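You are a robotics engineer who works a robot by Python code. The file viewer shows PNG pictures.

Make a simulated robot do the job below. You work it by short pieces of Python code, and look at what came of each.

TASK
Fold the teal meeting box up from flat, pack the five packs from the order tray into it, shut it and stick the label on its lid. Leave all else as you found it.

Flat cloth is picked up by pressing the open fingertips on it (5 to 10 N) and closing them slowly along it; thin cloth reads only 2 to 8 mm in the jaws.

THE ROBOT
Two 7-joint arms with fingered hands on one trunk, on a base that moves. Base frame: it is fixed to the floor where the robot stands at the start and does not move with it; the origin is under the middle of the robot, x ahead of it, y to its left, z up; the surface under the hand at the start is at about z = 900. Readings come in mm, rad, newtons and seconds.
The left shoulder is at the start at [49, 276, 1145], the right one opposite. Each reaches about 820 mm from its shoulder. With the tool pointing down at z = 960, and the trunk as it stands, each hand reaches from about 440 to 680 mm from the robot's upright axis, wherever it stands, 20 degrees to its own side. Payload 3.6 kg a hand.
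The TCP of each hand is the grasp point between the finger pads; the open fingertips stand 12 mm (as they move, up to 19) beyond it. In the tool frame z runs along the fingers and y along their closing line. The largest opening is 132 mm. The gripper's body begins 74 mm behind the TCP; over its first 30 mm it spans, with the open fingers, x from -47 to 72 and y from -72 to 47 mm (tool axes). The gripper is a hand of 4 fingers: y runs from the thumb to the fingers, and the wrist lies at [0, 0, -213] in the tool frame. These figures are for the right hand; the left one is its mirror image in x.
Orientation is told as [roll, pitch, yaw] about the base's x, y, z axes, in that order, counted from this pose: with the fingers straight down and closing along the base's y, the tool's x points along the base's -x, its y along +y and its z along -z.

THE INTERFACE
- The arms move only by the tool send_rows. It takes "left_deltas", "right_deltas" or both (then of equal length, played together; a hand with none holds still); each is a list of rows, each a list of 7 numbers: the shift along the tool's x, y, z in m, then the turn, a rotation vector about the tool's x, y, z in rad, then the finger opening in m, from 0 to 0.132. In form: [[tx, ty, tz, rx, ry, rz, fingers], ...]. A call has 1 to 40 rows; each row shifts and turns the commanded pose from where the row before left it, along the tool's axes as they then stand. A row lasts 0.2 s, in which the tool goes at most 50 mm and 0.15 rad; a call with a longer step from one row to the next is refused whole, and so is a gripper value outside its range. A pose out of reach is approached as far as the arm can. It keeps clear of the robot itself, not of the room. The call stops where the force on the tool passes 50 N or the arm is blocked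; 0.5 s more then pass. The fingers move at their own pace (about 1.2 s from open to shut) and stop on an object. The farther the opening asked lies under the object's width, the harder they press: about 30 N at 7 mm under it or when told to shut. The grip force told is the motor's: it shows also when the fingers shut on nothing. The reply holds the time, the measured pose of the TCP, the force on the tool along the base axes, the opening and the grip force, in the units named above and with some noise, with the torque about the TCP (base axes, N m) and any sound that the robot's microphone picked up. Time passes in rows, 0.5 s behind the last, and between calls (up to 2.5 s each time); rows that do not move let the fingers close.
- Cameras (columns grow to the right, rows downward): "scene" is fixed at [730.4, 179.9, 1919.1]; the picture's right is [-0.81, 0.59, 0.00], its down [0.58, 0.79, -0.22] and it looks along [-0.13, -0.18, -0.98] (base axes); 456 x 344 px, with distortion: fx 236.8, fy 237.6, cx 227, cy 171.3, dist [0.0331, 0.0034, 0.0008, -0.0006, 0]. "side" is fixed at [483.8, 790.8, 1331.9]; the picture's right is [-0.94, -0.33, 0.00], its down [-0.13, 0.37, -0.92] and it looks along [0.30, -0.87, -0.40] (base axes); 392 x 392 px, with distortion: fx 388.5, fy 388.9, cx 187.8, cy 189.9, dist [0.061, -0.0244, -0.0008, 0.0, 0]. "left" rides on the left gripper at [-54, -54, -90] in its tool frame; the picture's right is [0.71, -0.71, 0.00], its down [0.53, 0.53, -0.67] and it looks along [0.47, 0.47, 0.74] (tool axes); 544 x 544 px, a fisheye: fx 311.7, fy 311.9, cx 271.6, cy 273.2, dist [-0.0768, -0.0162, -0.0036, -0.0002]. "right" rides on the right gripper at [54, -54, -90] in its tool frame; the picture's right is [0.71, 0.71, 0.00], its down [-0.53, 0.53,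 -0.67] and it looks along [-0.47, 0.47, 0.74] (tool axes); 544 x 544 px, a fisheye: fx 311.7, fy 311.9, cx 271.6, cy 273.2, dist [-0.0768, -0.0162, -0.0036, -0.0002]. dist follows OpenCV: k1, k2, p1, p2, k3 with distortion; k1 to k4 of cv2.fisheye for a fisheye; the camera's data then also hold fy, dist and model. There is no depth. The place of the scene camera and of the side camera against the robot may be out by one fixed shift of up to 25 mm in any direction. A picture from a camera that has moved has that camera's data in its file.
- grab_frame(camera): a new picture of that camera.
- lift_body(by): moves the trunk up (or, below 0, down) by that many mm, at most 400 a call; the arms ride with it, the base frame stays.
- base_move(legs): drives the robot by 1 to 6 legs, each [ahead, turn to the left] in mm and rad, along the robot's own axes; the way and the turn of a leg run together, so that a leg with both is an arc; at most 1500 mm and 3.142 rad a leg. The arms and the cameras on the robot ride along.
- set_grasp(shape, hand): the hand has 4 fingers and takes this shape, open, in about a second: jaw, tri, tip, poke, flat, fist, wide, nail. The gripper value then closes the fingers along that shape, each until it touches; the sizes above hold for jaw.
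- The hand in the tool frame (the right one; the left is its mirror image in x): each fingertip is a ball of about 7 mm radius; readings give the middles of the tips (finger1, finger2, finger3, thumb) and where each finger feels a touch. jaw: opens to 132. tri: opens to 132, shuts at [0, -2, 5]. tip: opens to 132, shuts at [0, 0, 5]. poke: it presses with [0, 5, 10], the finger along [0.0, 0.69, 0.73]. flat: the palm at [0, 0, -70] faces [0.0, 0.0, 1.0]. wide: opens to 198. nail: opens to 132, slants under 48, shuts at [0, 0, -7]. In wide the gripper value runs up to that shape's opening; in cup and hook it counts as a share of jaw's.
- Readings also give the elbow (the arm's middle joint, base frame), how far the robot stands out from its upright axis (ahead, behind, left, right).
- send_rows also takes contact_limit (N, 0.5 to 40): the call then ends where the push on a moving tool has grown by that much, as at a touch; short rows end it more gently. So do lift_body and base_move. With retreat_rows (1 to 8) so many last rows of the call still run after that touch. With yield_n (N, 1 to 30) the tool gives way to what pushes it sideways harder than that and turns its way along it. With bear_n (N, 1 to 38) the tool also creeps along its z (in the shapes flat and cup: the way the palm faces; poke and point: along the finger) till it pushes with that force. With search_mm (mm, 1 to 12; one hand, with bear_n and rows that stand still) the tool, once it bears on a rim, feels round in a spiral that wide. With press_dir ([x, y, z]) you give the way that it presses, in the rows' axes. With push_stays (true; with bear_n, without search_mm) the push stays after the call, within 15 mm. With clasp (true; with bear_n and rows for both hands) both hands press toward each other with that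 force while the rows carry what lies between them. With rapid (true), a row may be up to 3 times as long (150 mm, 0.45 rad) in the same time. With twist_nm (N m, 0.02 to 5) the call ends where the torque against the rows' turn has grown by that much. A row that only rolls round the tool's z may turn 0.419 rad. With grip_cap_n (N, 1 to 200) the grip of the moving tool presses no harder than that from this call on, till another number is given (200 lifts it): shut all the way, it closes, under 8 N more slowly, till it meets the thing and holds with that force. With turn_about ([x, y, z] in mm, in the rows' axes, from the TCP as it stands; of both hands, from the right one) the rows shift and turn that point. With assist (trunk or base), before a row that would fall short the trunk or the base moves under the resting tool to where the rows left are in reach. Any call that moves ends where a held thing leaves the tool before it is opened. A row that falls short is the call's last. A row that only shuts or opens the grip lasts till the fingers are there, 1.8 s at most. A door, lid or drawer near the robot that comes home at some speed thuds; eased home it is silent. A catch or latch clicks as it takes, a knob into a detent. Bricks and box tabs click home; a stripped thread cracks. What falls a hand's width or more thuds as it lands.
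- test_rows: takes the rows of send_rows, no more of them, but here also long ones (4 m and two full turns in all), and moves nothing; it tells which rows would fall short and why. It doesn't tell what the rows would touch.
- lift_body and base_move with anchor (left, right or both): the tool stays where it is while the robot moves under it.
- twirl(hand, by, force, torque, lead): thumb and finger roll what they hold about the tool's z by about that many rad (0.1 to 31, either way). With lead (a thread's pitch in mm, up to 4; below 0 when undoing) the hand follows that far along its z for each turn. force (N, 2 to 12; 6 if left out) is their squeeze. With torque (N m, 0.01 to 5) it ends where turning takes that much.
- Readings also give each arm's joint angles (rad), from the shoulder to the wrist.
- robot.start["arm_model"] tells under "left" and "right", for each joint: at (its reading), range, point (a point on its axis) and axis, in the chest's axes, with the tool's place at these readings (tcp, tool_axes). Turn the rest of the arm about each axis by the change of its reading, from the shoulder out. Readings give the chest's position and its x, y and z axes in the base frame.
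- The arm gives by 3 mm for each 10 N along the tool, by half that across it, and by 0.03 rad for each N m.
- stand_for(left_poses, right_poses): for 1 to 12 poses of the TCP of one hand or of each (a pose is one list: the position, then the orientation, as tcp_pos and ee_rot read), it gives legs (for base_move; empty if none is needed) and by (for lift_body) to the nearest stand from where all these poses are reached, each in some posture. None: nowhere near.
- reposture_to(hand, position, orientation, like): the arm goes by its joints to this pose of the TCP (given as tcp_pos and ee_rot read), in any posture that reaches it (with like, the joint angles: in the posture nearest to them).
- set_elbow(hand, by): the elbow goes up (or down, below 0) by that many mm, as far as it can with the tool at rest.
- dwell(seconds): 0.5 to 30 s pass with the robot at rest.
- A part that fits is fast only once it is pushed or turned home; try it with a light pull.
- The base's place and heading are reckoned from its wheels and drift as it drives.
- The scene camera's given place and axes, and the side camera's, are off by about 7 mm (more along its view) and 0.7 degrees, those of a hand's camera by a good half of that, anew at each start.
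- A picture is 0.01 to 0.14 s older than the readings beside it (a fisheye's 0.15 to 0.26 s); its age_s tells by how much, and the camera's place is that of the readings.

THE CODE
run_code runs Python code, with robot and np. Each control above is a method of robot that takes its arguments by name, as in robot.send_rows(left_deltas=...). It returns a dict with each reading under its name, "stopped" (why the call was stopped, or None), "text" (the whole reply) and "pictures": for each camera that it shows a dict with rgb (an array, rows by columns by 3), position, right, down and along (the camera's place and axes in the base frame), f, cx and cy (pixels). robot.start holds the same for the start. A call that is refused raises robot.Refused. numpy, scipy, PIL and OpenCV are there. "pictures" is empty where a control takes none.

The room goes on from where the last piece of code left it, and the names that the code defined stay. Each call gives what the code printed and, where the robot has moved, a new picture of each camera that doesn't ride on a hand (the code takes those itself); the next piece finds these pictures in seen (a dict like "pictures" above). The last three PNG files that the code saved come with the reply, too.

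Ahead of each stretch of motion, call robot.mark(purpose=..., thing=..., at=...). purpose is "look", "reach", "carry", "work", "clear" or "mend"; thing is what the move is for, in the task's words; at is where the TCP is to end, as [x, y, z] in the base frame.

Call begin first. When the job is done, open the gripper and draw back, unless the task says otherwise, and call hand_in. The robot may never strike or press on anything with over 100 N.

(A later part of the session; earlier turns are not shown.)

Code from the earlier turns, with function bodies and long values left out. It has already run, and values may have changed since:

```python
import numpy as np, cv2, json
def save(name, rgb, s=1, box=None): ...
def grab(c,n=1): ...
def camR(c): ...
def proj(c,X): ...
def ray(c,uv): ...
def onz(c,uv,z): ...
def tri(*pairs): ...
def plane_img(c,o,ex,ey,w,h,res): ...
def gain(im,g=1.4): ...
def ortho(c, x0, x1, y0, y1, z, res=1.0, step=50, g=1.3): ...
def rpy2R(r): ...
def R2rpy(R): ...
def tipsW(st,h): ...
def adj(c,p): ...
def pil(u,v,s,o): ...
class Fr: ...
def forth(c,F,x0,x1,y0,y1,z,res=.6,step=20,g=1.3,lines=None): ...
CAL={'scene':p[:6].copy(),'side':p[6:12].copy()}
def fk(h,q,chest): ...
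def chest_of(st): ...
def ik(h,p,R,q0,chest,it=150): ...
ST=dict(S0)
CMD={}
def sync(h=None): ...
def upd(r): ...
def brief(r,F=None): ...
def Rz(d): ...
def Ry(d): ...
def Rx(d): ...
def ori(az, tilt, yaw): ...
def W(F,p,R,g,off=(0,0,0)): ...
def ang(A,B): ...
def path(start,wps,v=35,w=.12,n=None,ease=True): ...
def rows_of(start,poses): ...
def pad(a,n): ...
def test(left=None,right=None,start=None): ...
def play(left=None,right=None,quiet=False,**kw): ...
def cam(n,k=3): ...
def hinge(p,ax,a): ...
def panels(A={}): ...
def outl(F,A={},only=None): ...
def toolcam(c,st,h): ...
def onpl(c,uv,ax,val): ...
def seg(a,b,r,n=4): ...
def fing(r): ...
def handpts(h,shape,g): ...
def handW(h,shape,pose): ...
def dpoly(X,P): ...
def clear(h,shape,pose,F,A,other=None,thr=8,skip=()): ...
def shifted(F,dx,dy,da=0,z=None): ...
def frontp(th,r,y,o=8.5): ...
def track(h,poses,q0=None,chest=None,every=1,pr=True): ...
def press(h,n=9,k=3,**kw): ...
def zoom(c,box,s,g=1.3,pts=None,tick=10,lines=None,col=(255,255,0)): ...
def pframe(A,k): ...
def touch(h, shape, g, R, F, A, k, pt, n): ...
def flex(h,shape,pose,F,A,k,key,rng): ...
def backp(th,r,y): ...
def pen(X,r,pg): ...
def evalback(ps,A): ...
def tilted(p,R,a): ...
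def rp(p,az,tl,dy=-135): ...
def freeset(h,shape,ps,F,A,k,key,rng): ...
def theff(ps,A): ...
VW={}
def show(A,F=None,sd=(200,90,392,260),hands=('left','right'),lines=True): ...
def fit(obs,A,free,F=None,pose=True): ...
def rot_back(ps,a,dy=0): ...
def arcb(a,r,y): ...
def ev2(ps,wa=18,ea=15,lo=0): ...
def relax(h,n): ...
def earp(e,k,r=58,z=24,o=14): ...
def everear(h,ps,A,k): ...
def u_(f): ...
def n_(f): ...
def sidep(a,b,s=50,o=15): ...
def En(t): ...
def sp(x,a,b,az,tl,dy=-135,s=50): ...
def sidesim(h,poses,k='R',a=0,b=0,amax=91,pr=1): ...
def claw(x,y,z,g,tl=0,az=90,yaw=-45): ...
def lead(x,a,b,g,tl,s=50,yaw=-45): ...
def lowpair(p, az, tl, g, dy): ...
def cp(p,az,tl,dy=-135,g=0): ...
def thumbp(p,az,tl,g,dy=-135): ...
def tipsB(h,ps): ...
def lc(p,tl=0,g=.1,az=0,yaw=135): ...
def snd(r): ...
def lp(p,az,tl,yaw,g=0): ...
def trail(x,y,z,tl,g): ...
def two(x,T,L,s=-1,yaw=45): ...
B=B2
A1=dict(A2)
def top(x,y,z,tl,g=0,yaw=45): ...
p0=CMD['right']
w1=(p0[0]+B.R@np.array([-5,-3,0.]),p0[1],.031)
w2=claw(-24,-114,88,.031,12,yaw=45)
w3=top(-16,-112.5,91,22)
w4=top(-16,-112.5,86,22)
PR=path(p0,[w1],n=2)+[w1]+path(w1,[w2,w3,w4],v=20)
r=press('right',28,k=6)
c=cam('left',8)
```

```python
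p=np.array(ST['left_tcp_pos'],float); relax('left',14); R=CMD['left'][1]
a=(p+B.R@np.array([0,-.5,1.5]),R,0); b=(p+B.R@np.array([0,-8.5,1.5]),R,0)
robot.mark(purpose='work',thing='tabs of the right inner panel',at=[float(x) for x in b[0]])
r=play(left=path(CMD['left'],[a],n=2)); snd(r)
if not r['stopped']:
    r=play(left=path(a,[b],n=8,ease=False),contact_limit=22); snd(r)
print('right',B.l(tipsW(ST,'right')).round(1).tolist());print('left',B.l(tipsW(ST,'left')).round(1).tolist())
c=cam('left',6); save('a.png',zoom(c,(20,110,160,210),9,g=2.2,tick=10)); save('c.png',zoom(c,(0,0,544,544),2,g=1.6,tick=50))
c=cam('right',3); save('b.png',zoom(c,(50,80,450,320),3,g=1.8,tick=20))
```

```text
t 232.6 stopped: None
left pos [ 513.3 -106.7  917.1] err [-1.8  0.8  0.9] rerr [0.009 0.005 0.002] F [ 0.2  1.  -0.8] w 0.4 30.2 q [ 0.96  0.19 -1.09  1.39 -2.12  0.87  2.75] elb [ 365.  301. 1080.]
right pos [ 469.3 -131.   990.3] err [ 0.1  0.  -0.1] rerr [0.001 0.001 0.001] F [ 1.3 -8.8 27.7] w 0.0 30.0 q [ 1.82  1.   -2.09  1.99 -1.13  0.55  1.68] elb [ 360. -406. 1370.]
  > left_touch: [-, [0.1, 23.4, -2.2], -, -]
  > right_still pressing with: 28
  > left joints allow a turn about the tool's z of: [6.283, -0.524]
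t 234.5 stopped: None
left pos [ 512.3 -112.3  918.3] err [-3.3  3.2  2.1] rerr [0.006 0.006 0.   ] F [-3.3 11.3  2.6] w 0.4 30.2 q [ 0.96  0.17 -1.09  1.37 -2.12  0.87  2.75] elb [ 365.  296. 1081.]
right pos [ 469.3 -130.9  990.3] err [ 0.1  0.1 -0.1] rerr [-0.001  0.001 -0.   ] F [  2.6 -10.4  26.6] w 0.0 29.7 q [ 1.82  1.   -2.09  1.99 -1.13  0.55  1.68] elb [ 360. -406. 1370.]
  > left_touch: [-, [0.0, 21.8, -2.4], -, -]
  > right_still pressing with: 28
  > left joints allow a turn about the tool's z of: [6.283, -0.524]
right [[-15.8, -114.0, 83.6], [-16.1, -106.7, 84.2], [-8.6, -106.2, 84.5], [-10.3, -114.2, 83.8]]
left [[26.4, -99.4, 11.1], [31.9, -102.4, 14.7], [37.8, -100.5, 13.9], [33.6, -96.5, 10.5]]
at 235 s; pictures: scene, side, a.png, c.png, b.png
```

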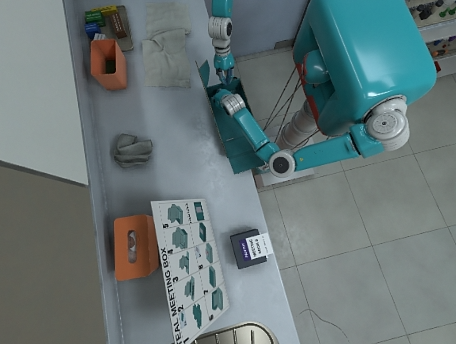

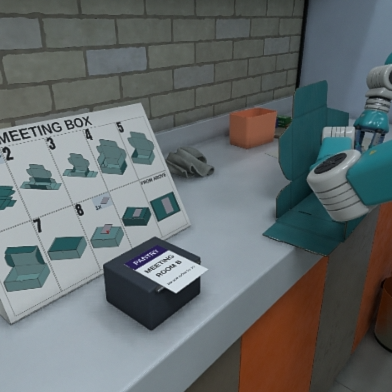

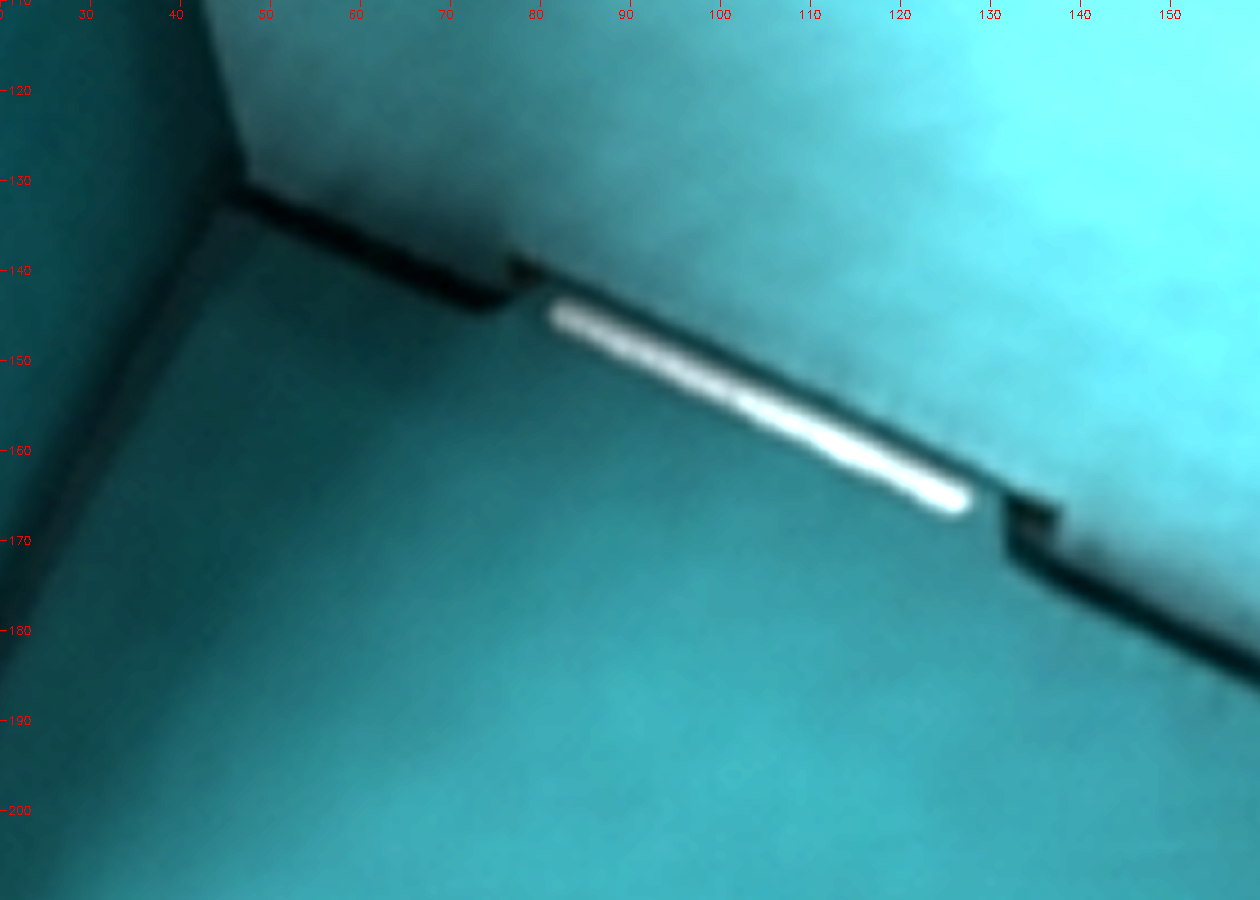

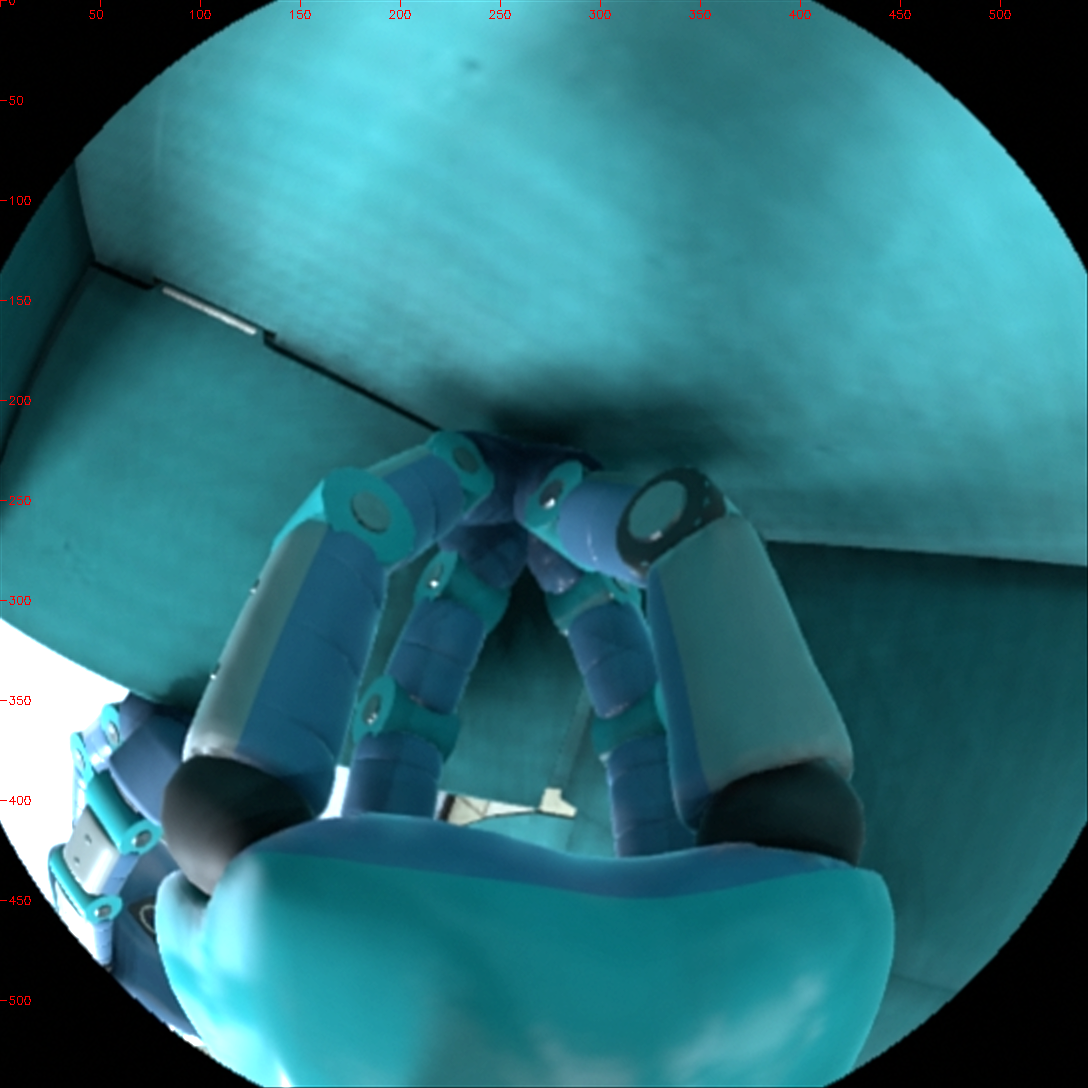

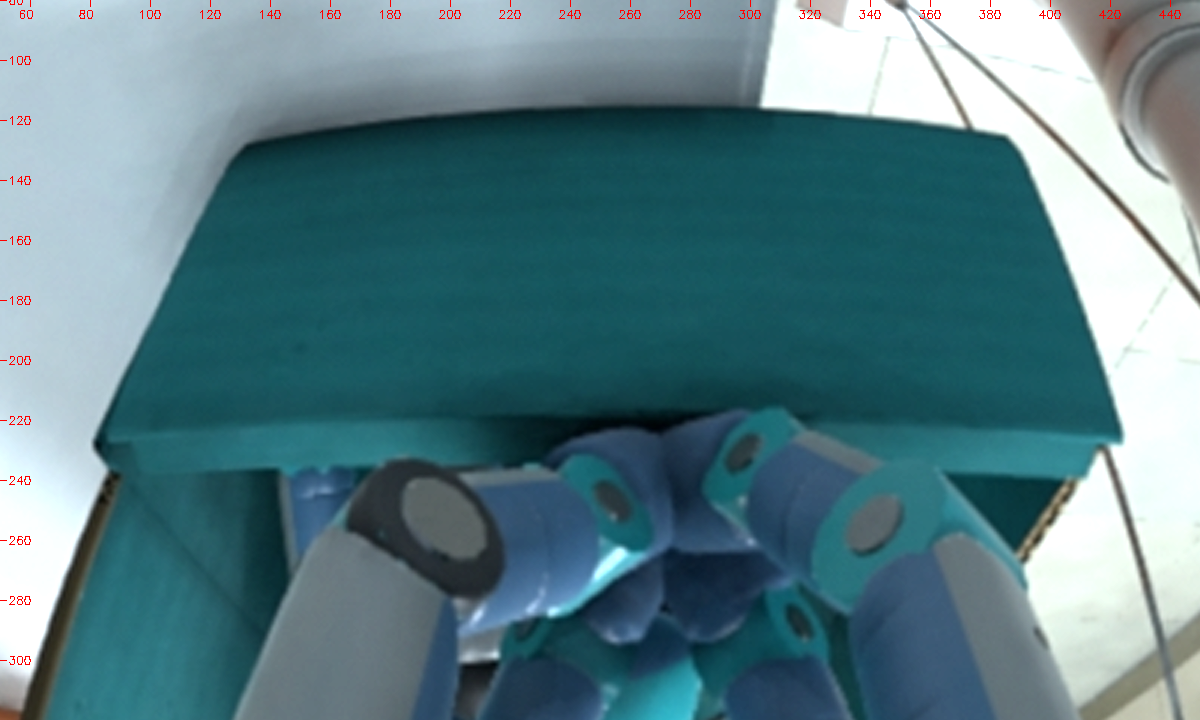

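```python
p,R,g=CMD['left']; b=(p+B.R@np.array([0,-5,-1.]),R,0)
r=play(left=path(CMD['left'],[b],n=6,ease=False),contact_limit=20); snd(r)
print('right',B.l(tipsW(ST,'right')).round(1).tolist());print('left',B.l(tipsW(ST,'left')).round(1).tolist())
c=cam('left',6); save('a.png',zoom(c,(20,110,160,210),9,g=2.2,tick=10)); save('c.png',zoom(c,(0,0,544,544),2,g=1.6,tick=50))
c=cam('right',3); save('b.png',zoom(c,(50,80,450,320),3,g=1.8,tick=20))
```

```text
t 236.1 stopped: None
left pos [ 515.1 -117.   917.8] err [-0.8  3.5  2.6] rerr [0.003 0.003 0.001] F [-4.8 11.4  3.5] w 0.4 29.7 q [ 0.97  0.16 -1.09  1.35 -2.12  0.86  2.74] elb [ 365.  286. 1079.]
right pos [ 471.  -131.4  990.5] err [ 1.8 -0.3  0.1] rerr [-0.001  0.001 -0.001] F [  2.  -10.1  27.7] w 0.0 29.9 q [ 1.82  1.   -2.09  1.99 -1.13  0.55  1.68] elb [ 360. -406. 1370.]
  > left_touch: [-, [-1.1, 22.0, -3.1], -, -]
  > right_still pressing with: 28
  > left joints allow a turn about the tool's z of: [6.283, -0.524]
right [[-14.1, -114.6, 83.8], [-14.4, -107.3, 84.4], [-7.0, -106.8, 84.7], [-8.6, -114.8, 84.0]]
left [[29.0, -104.3, 10.6], [34.4, -107.3, 14.2], [40.4, -105.3, 13.4], [36.1, -101.3, 10.0]]
at 236 s; pictures: scene, side, a.png, c.png, b.png
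```

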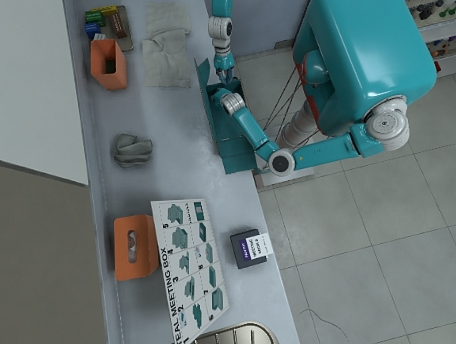

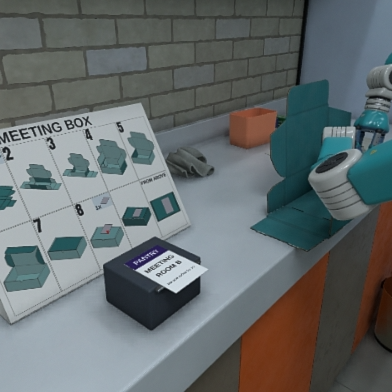

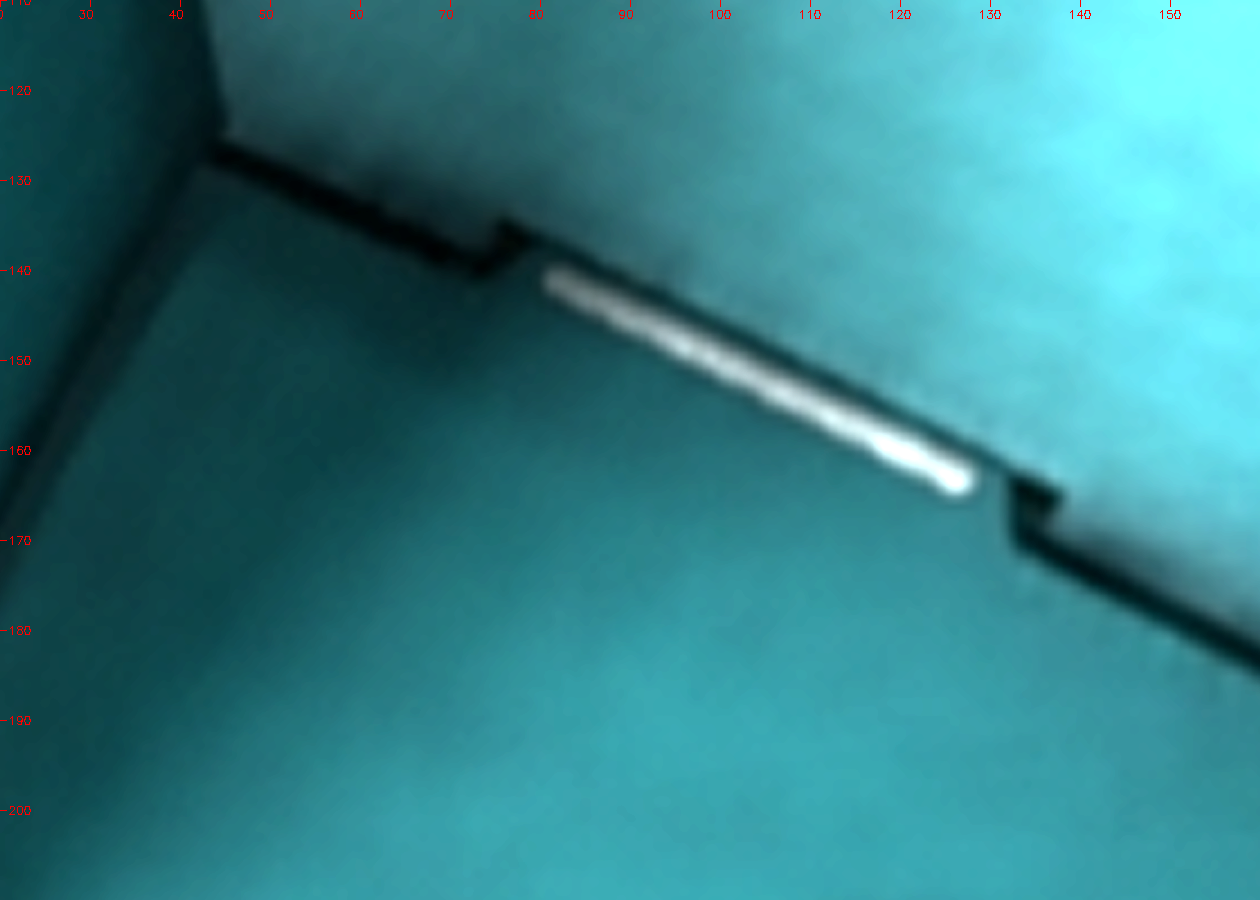

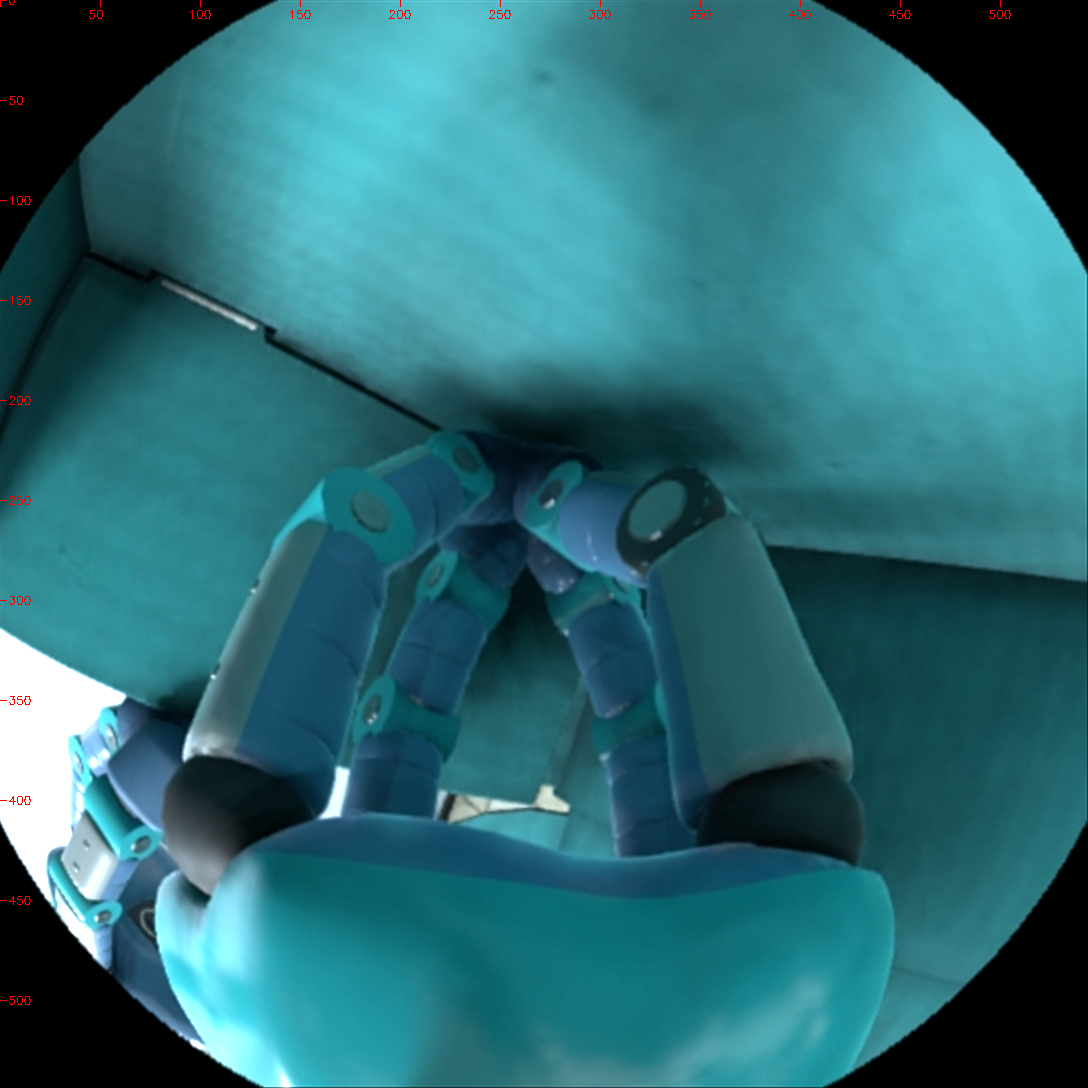

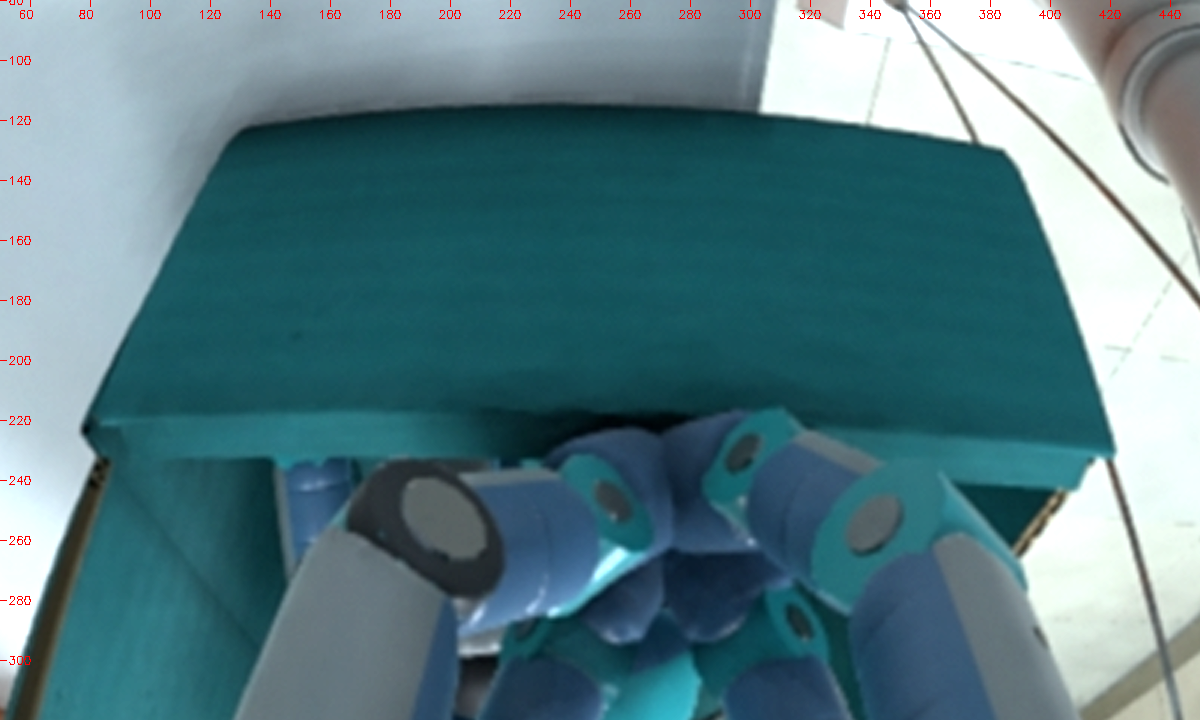

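```python
z0=ST['right_tcp_pos'][2]
relax('right',28)
d=CMD['right'][1].T@np.array([0,0,-1.])
r=play(right=[CMD['right']]*5,bear_n=38,push_stays=True,press_dir=[float(x) for x in d]); sync('right'); snd(r)
print('dz',ST['right_tcp_pos'][2]-z0)
print('right',B.l(tipsW(ST,'right')).round(1).tolist());print('left',B.l(tipsW(ST,'left')).round(1).tolist())
c=cam('left',6); save('a.png',zoom(c,(20,110,160,210),9,g=2.2,tick=10))
c=cam('right',3); save('b.png',zoom(c,(50,80,450,320),3,g=1.8,tick=20))
print(list(CAL.keys()))
```

```text
t 237.4 stopped: None
left pos [ 515.  -116.9  917.8] err [-0.9  3.6  2.6] rerr [0.007 0.003 0.002] F [-1.4 10.5  2. ] w 0.4 29.8 q [ 0.97  0.16 -1.09  1.35 -2.13  0.86  2.74] elb [ 363.  287. 1080.]
right pos [ 471.  -131.4  990.3] err [ 0.   0.  14.9] rerr [ 0.002 -0.002 -0.001] F [  1.1 -11.1  36.1] w 0.0 30.0 q [ 1.81  1.   -2.09  1.99 -1.14  0.55  1.67] elb [ 360. -404. 1370.]
  > left_mean force: [2.28, 9.92, 2.15]
  > left_touch: [-, [-1.0, 22.2, -2.7], -, -]
  > right_mean force: [-3.78, -11.33, 36.64]
  > right_still pressing with: 38
  > right joints allow a turn about the tool's z of: [2.269, -4.712]
dz -0.20000000000004547
right [[-14.1, -114.6, 83.6], [-14.4, -107.3, 84.2], [-6.9, -106.8, 84.5], [-8.6, -114.8, 83.8]]
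left [[28.9, -104.2, 10.6], [34.3, -107.2, 14.2], [40.2, -105.2, 13.4], [36.0, -101.2, 10.0]]
['scene', 'side']
at 237 s; pictures: scene, side, a.png, b.png
```

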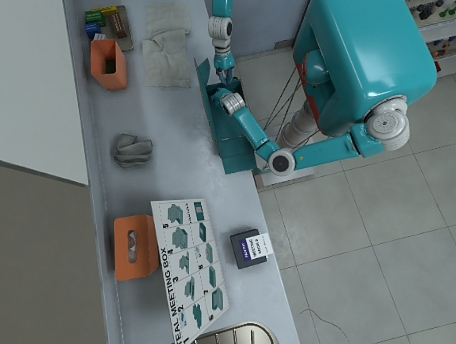

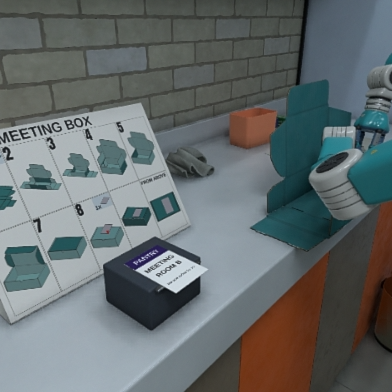

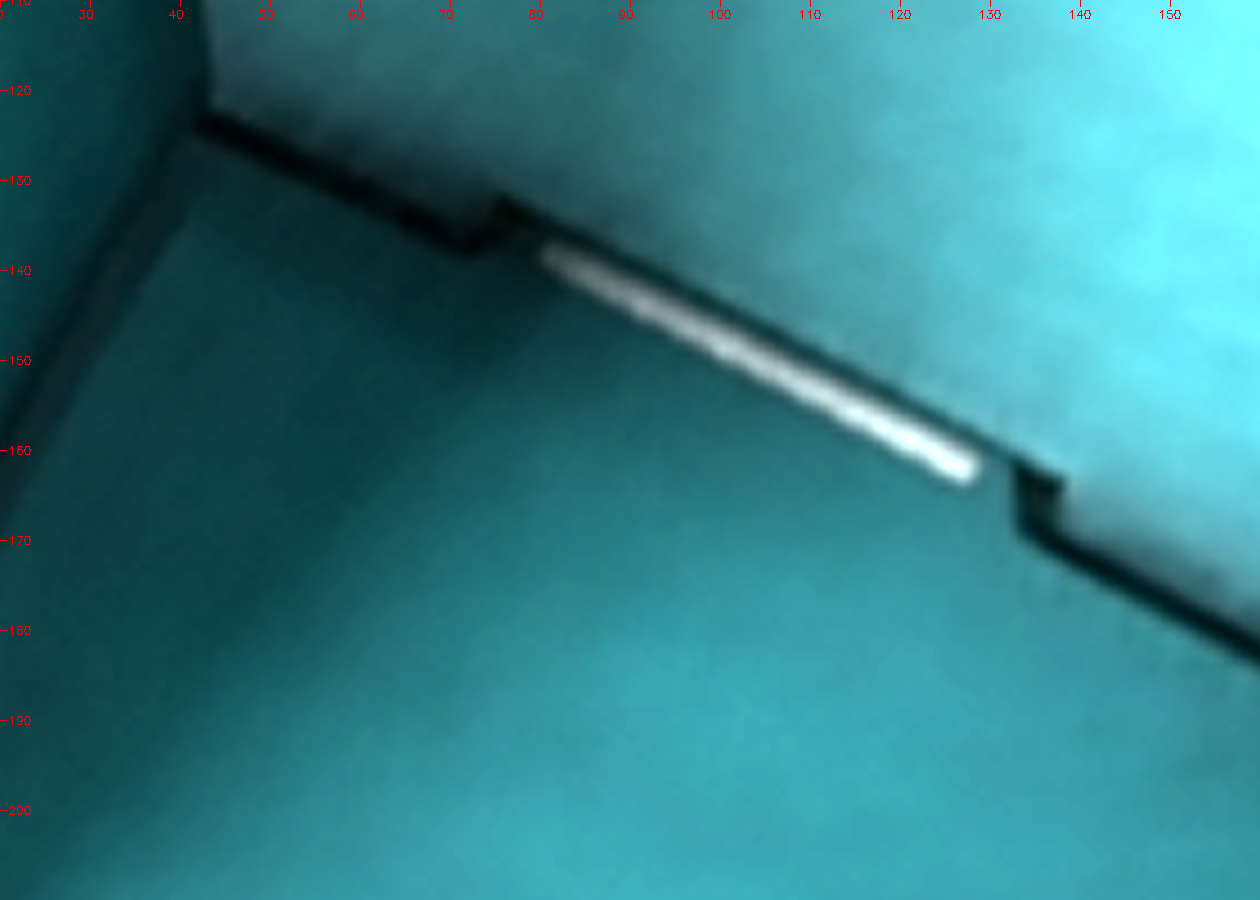

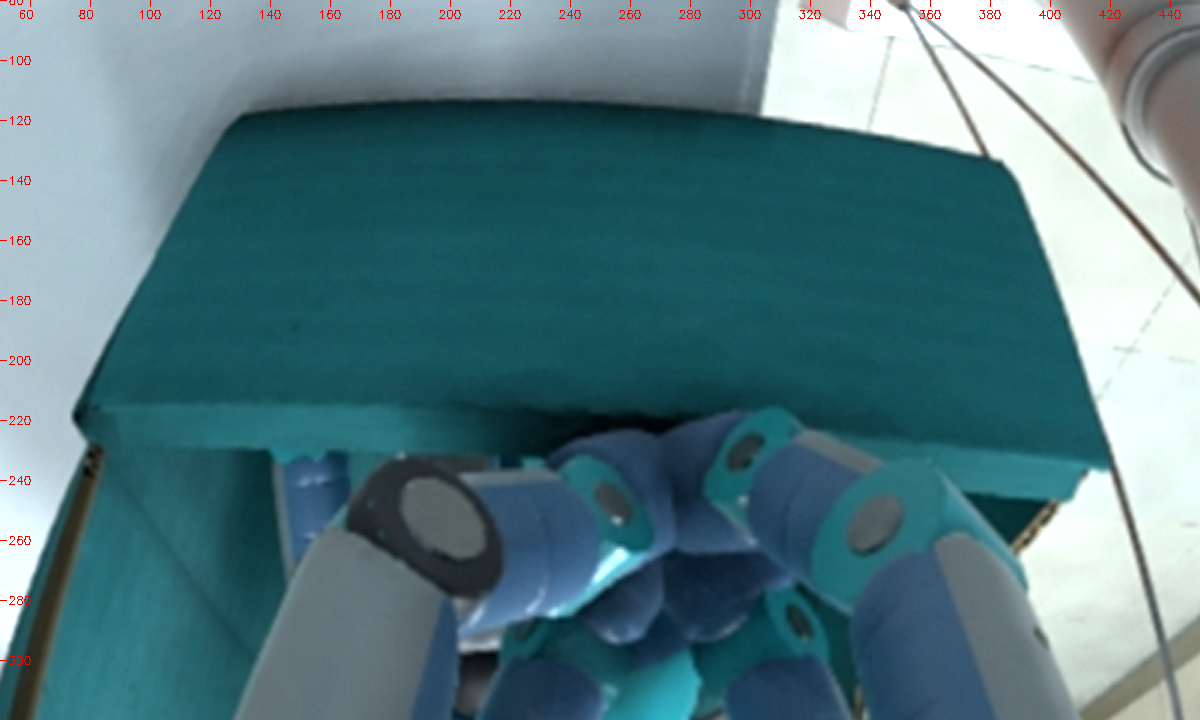

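```python
d=CMD['left'][1].T@np.array([0,0,-1.])
p0=CMD['left']
r=play(left=[CMD['left']]*5,bear_n=18,push_stays=True,press_dir=[float(x) for x in d]); sync('left'); snd(r)
print('right',B.l(tipsW(ST,'right')).round(1).tolist());print('left',B.l(tipsW(ST,'left')).round(1).tolist())
c=cam('left',6); save('a.png',zoom(c,(20,110,160,210),9,g=2.2,tick=10)); save('c.png',zoom(c,(0,0,544,544),2,g=1.6,tick=50))
c=cam('right',3); save('b.png',zoom(c,(50,80,450,320),3,g=1.8,tick=20))
```

```text
t 238.6 stopped: None
left pos [ 515.1 -116.4  914.9] err [-0.8  4.1 -0.3] rerr [-0.008  0.001  0.002] F [-1.  13.8 18. ] w 0.4 29.8 q [ 0.96  0.15 -1.09  1.34 -2.12  0.84  2.73] elb [ 360.  290. 1076.]
right pos [ 471.  -131.4  990.2] err [ 0.   0.  -0.1] rerr [-0.001 -0.001 -0.001] F [  3.2 -13.4  37.3] w 0.0 29.9 q [ 1.81  1.   -2.1   1.99 -1.14  0.55  1.67] elb [ 360. -405. 1367.]
  > left_mean force: [3.0, 12.24, 12.99]
  > left_still pressing with: 18
  > left_touch: [-, [-1.5, 23.1, -3.1], -, -]
  > right_mean force: [-2.87, -12.15, 36.43]
  > right_still pressing with: 38
  > left joints allow a turn about the tool's z of: [6.283, -0.524]
right [[-14.1, -114.6, 83.5], [-14.4, -107.3, 84.1], [-6.9, -106.8, 84.4], [-8.6, -114.8, 83.7]]
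left [[29.0, -103.8, 7.8], [34.4, -106.8, 11.4], [40.4, -104.8, 10.6], [36.2, -100.8, 7.1]]
at 239 s; pictures: scene, side, a.png, c.png, b.png
```

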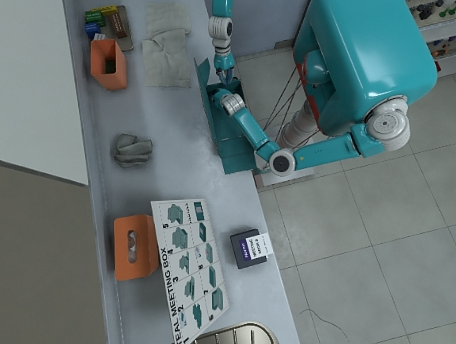

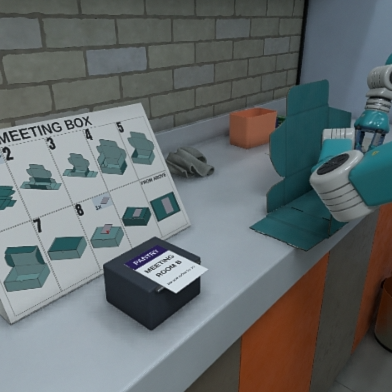

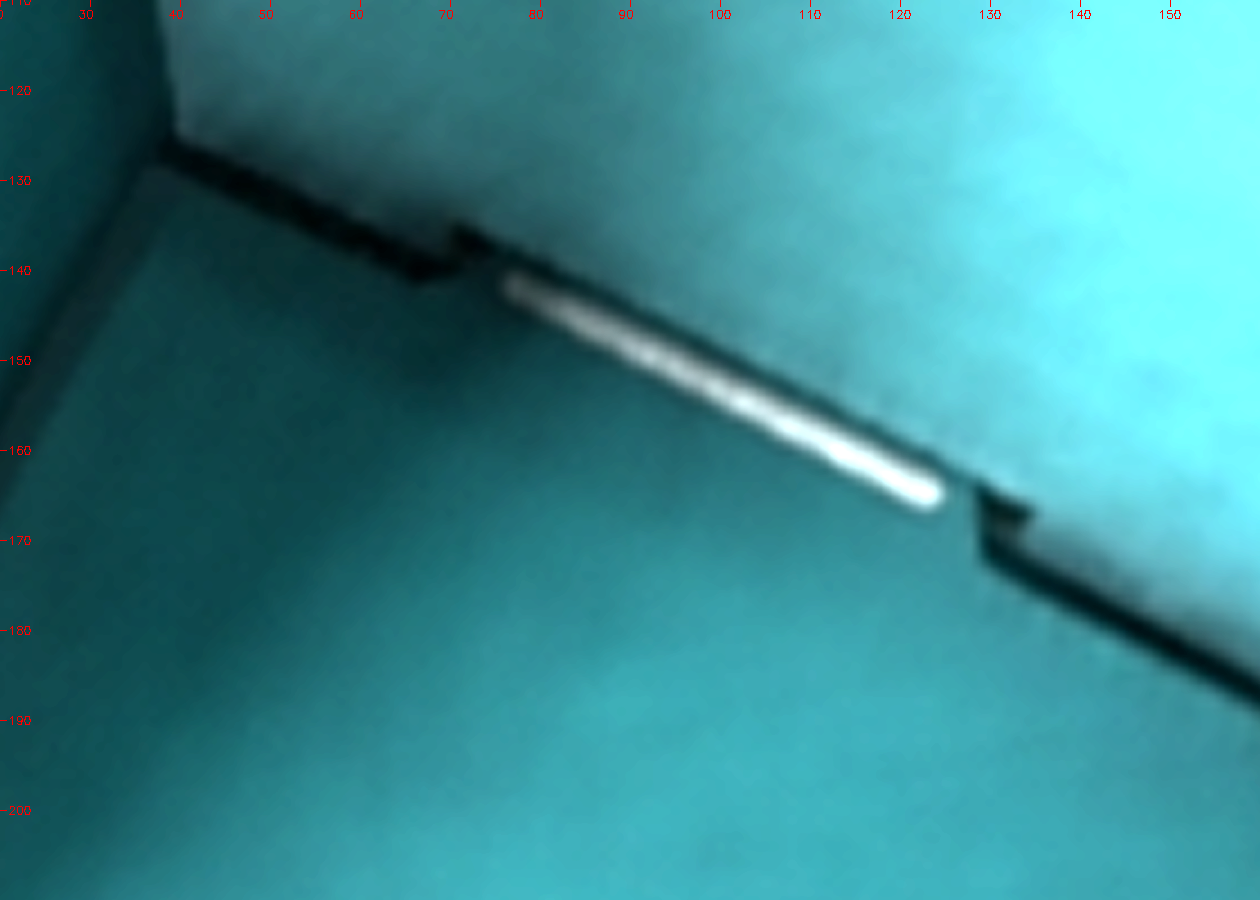

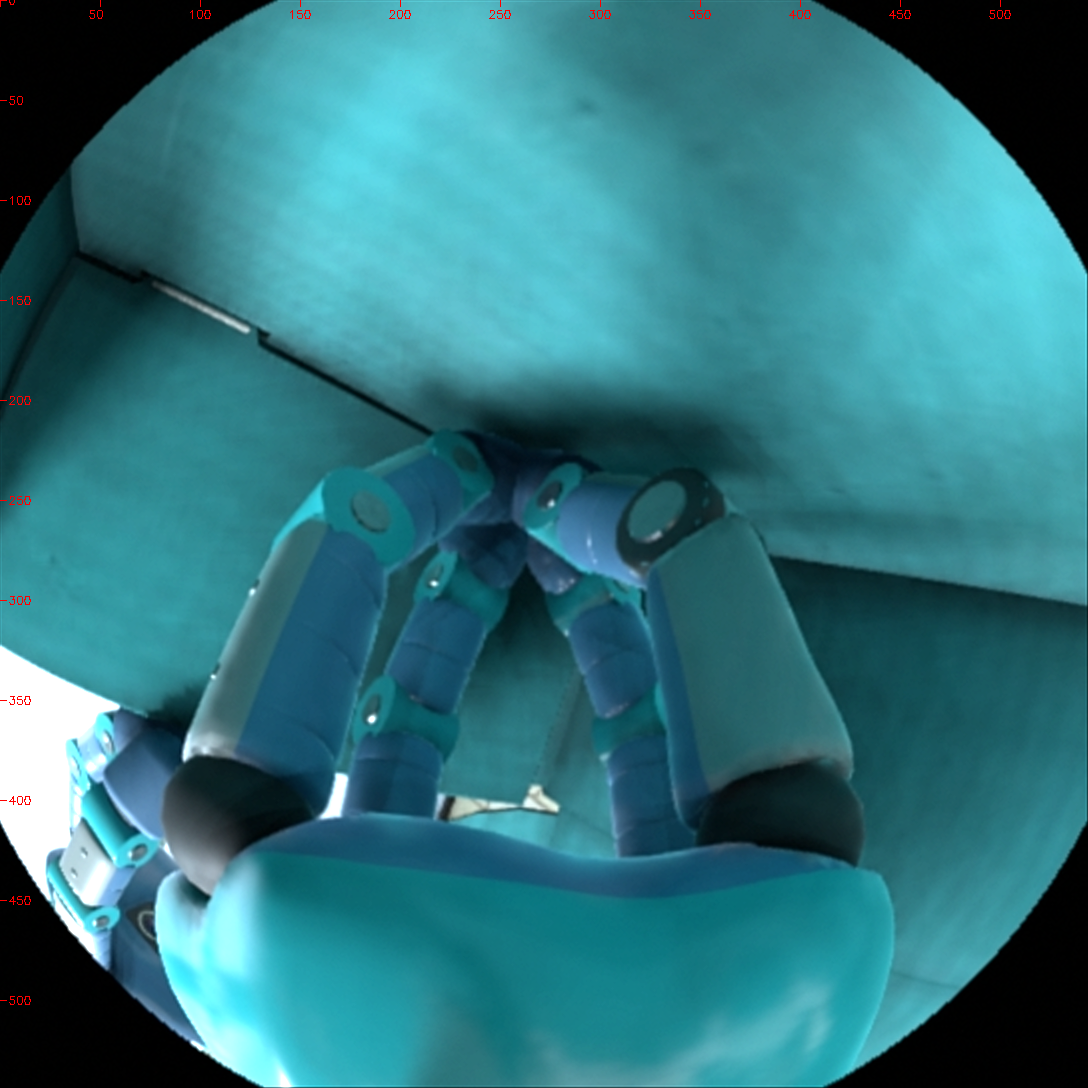

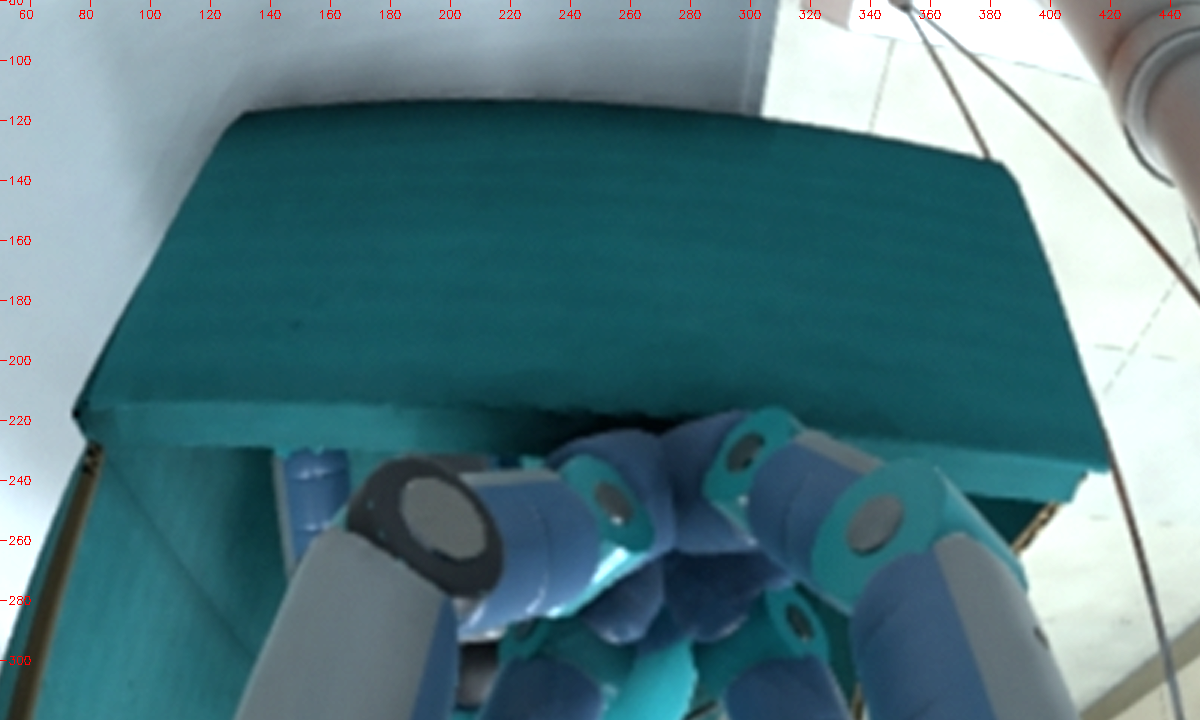

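```python
from scipy.ndimage import map_coordinates
def prof(c,a,b,ts,n0=-9,n1=9):
    a=np.array(a,float);b=np.array(b,float); d=(b-a)/np.linalg.norm(b-a); n=np.array([-d[1],d[0]])
    ns=np.arange(n0,n1+.01,.5); out=[]
    for t0,t1 in ts:
        P=a+np.linspace(t0,t1,12)[:,None,None]*d+ns[None,:,None]*n
        out.append([map_coordinates(c['rgb'][...,k].astype(float),[P[...,1],P[...,0]],order=3).mean(0) for k in(0,1)])
    return ns,np.array(out)
def rect(c,a,b,g=2.2,s=16):
    a=np.array(a,float);b=np.array(b,float); L=np.linalg.norm(b-a); d=(b-a)/L; n=np.array([-d[1],d[0]])
    t=np.arange(-16,L+18,1/s); m=np.arange(11,-9,-1/s)
    P=a+t[None,:,None]*d+m[:,None,None]*n
    im=np.stack([map_coordinates(c['rgb'][...,k].astype(float),[P[...,1],P[...,0]],order=3) for k in range(3)],-1)
    im=np.clip(255*(np.clip(im,0,255)/255*g)**.8,0,255).astype(np.uint8).copy()
    for k in range(-8,11,2): cv2.putText(im,str(k),(0,int((11-k)*s)+4),0,.4,(255,0,0),1); cv2.line(im,(22,int((11-k)*s)),(30,int((11-k)*s)),(255,0,0),1)
    return im
cn=cam('left',12); co=VW['l'][0]
i1=rect(cn,(76.3,141.3),(124,165.6)); i0=rect(co,(75,151),(121,172.6))
w=min(i0.shape[1],i1.shape[1]); save('a.png',np.vstack([i0[:,:w],i1[:,:w]]))
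for nm,c_,a,b in(('hover',co,(75,151),(121,172.6)),('now',cn,(76.3,141.3),(124,165.6))):
    L=np.hypot(b[0]-a[0],b[1]-a[1]); ns,o=prof(c_,a,b,[(L-14,L-4),(L+1.5,L+2.5),(L+5.5,L+8.5),(L+14,L+22)],-6,7)
    print(nm); print('n   ',' '.join('%4.1f'%x for x in ns))
    print('R st',' '.join('%4d'%x for x in o[0,0]))
    for k,l in enumerate(['G st','G tb','G sl','G gp']): print(l,' '.join('%4d'%x for x in o[k,1]))
```

```text
hover
n    -6.0 -5.5 -5.0 -4.5 -4.0 -3.5 -3.0 -2.5 -2.0 -1.5 -1.0 -0.5  0.0  0.5  1.0  1.5  2.0  2.5  3.0  3.5  4.0  4.5  5.0  5.5  6.0  6.5  7.0
R st   26   24   18   11    7   10   22   38   58   81  104  126  141  145  133  108   76   50   34   29   28   28   28   28   27   28   27
G st   53   48   42   34   30   34   45   62   81  102  124  144  159  164  156  134  107   85   74   72   73   75   76   76   76   76   75
G tb   56   52   48   41   35   35   43   56   66   72   74   74   76   77   78   79   78   78   78   78   78   78   77   77   77   77   77
G sl   76   71   61   47   32   21   17   20   26   30   31   30   26   21   19   20   23   27   32   39   49   59   67   73   77   79   80
G gp   67   61   55   49   44   40   38   38   37   36   34   29   22   16   11    9    9    9   10   14   22   35   51   64   74   78   79
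now
n    -6.0 -5.5 -5.0 -4.5 -4.0 -3.5 -3.0 -2.5 -2.0 -1.5 -1.0 -0.5  0.0  0.5  1.0  1.5  2.0  2.5  3.0  3.5  4.0  4.5  5.0  5.5  6.0  6.5  7.0
R st   43   43   38   30   22   20   27   41   60   80   97  109  112  103   82   56   36   25   21   20   21   21   21   21   21   21   21
G st   83   80   73   62   51   46   49   61   77   94  111  123  127  120  102   81   64   56   54   56   58   59   59   59   59   59   60
G tb   92   90   83   72   61   55   54   57   60   62   63   63   62   63   63   63   64   64   64   64   65   65   66   65   65   65   66
G sl   95   94   89   76   57   38   24   16   16   20   24   27   27   27   26   28   32   38   44   51   57   61   64   66   66   66   67
G gp   86   84   81   78   74   70   66   61   57   55   53   50   45   38   28   19   13   12   15   22   32   44   54   62   66   67   67
at 239 s; pictures: a.png
```

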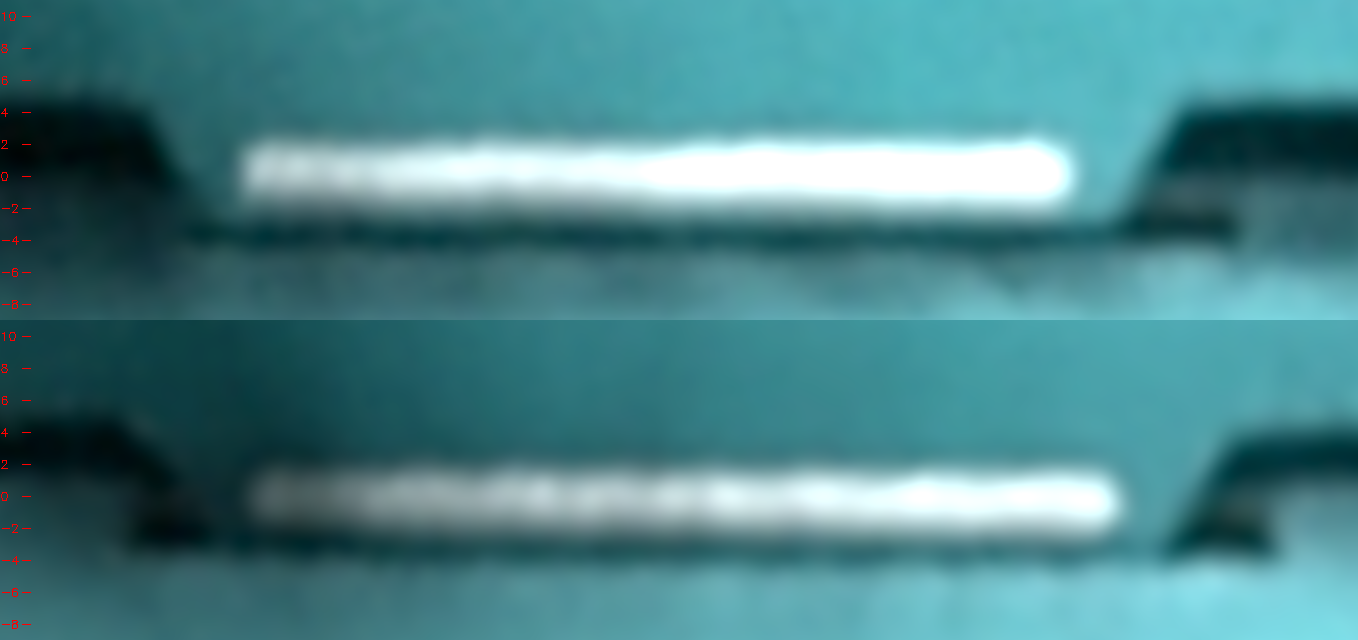

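```python
B0=B; B=shifted(B,9,1,-4.5)
show(A1)
```

```text
at 239 s; pictures: a.png, b.png, c.png
```

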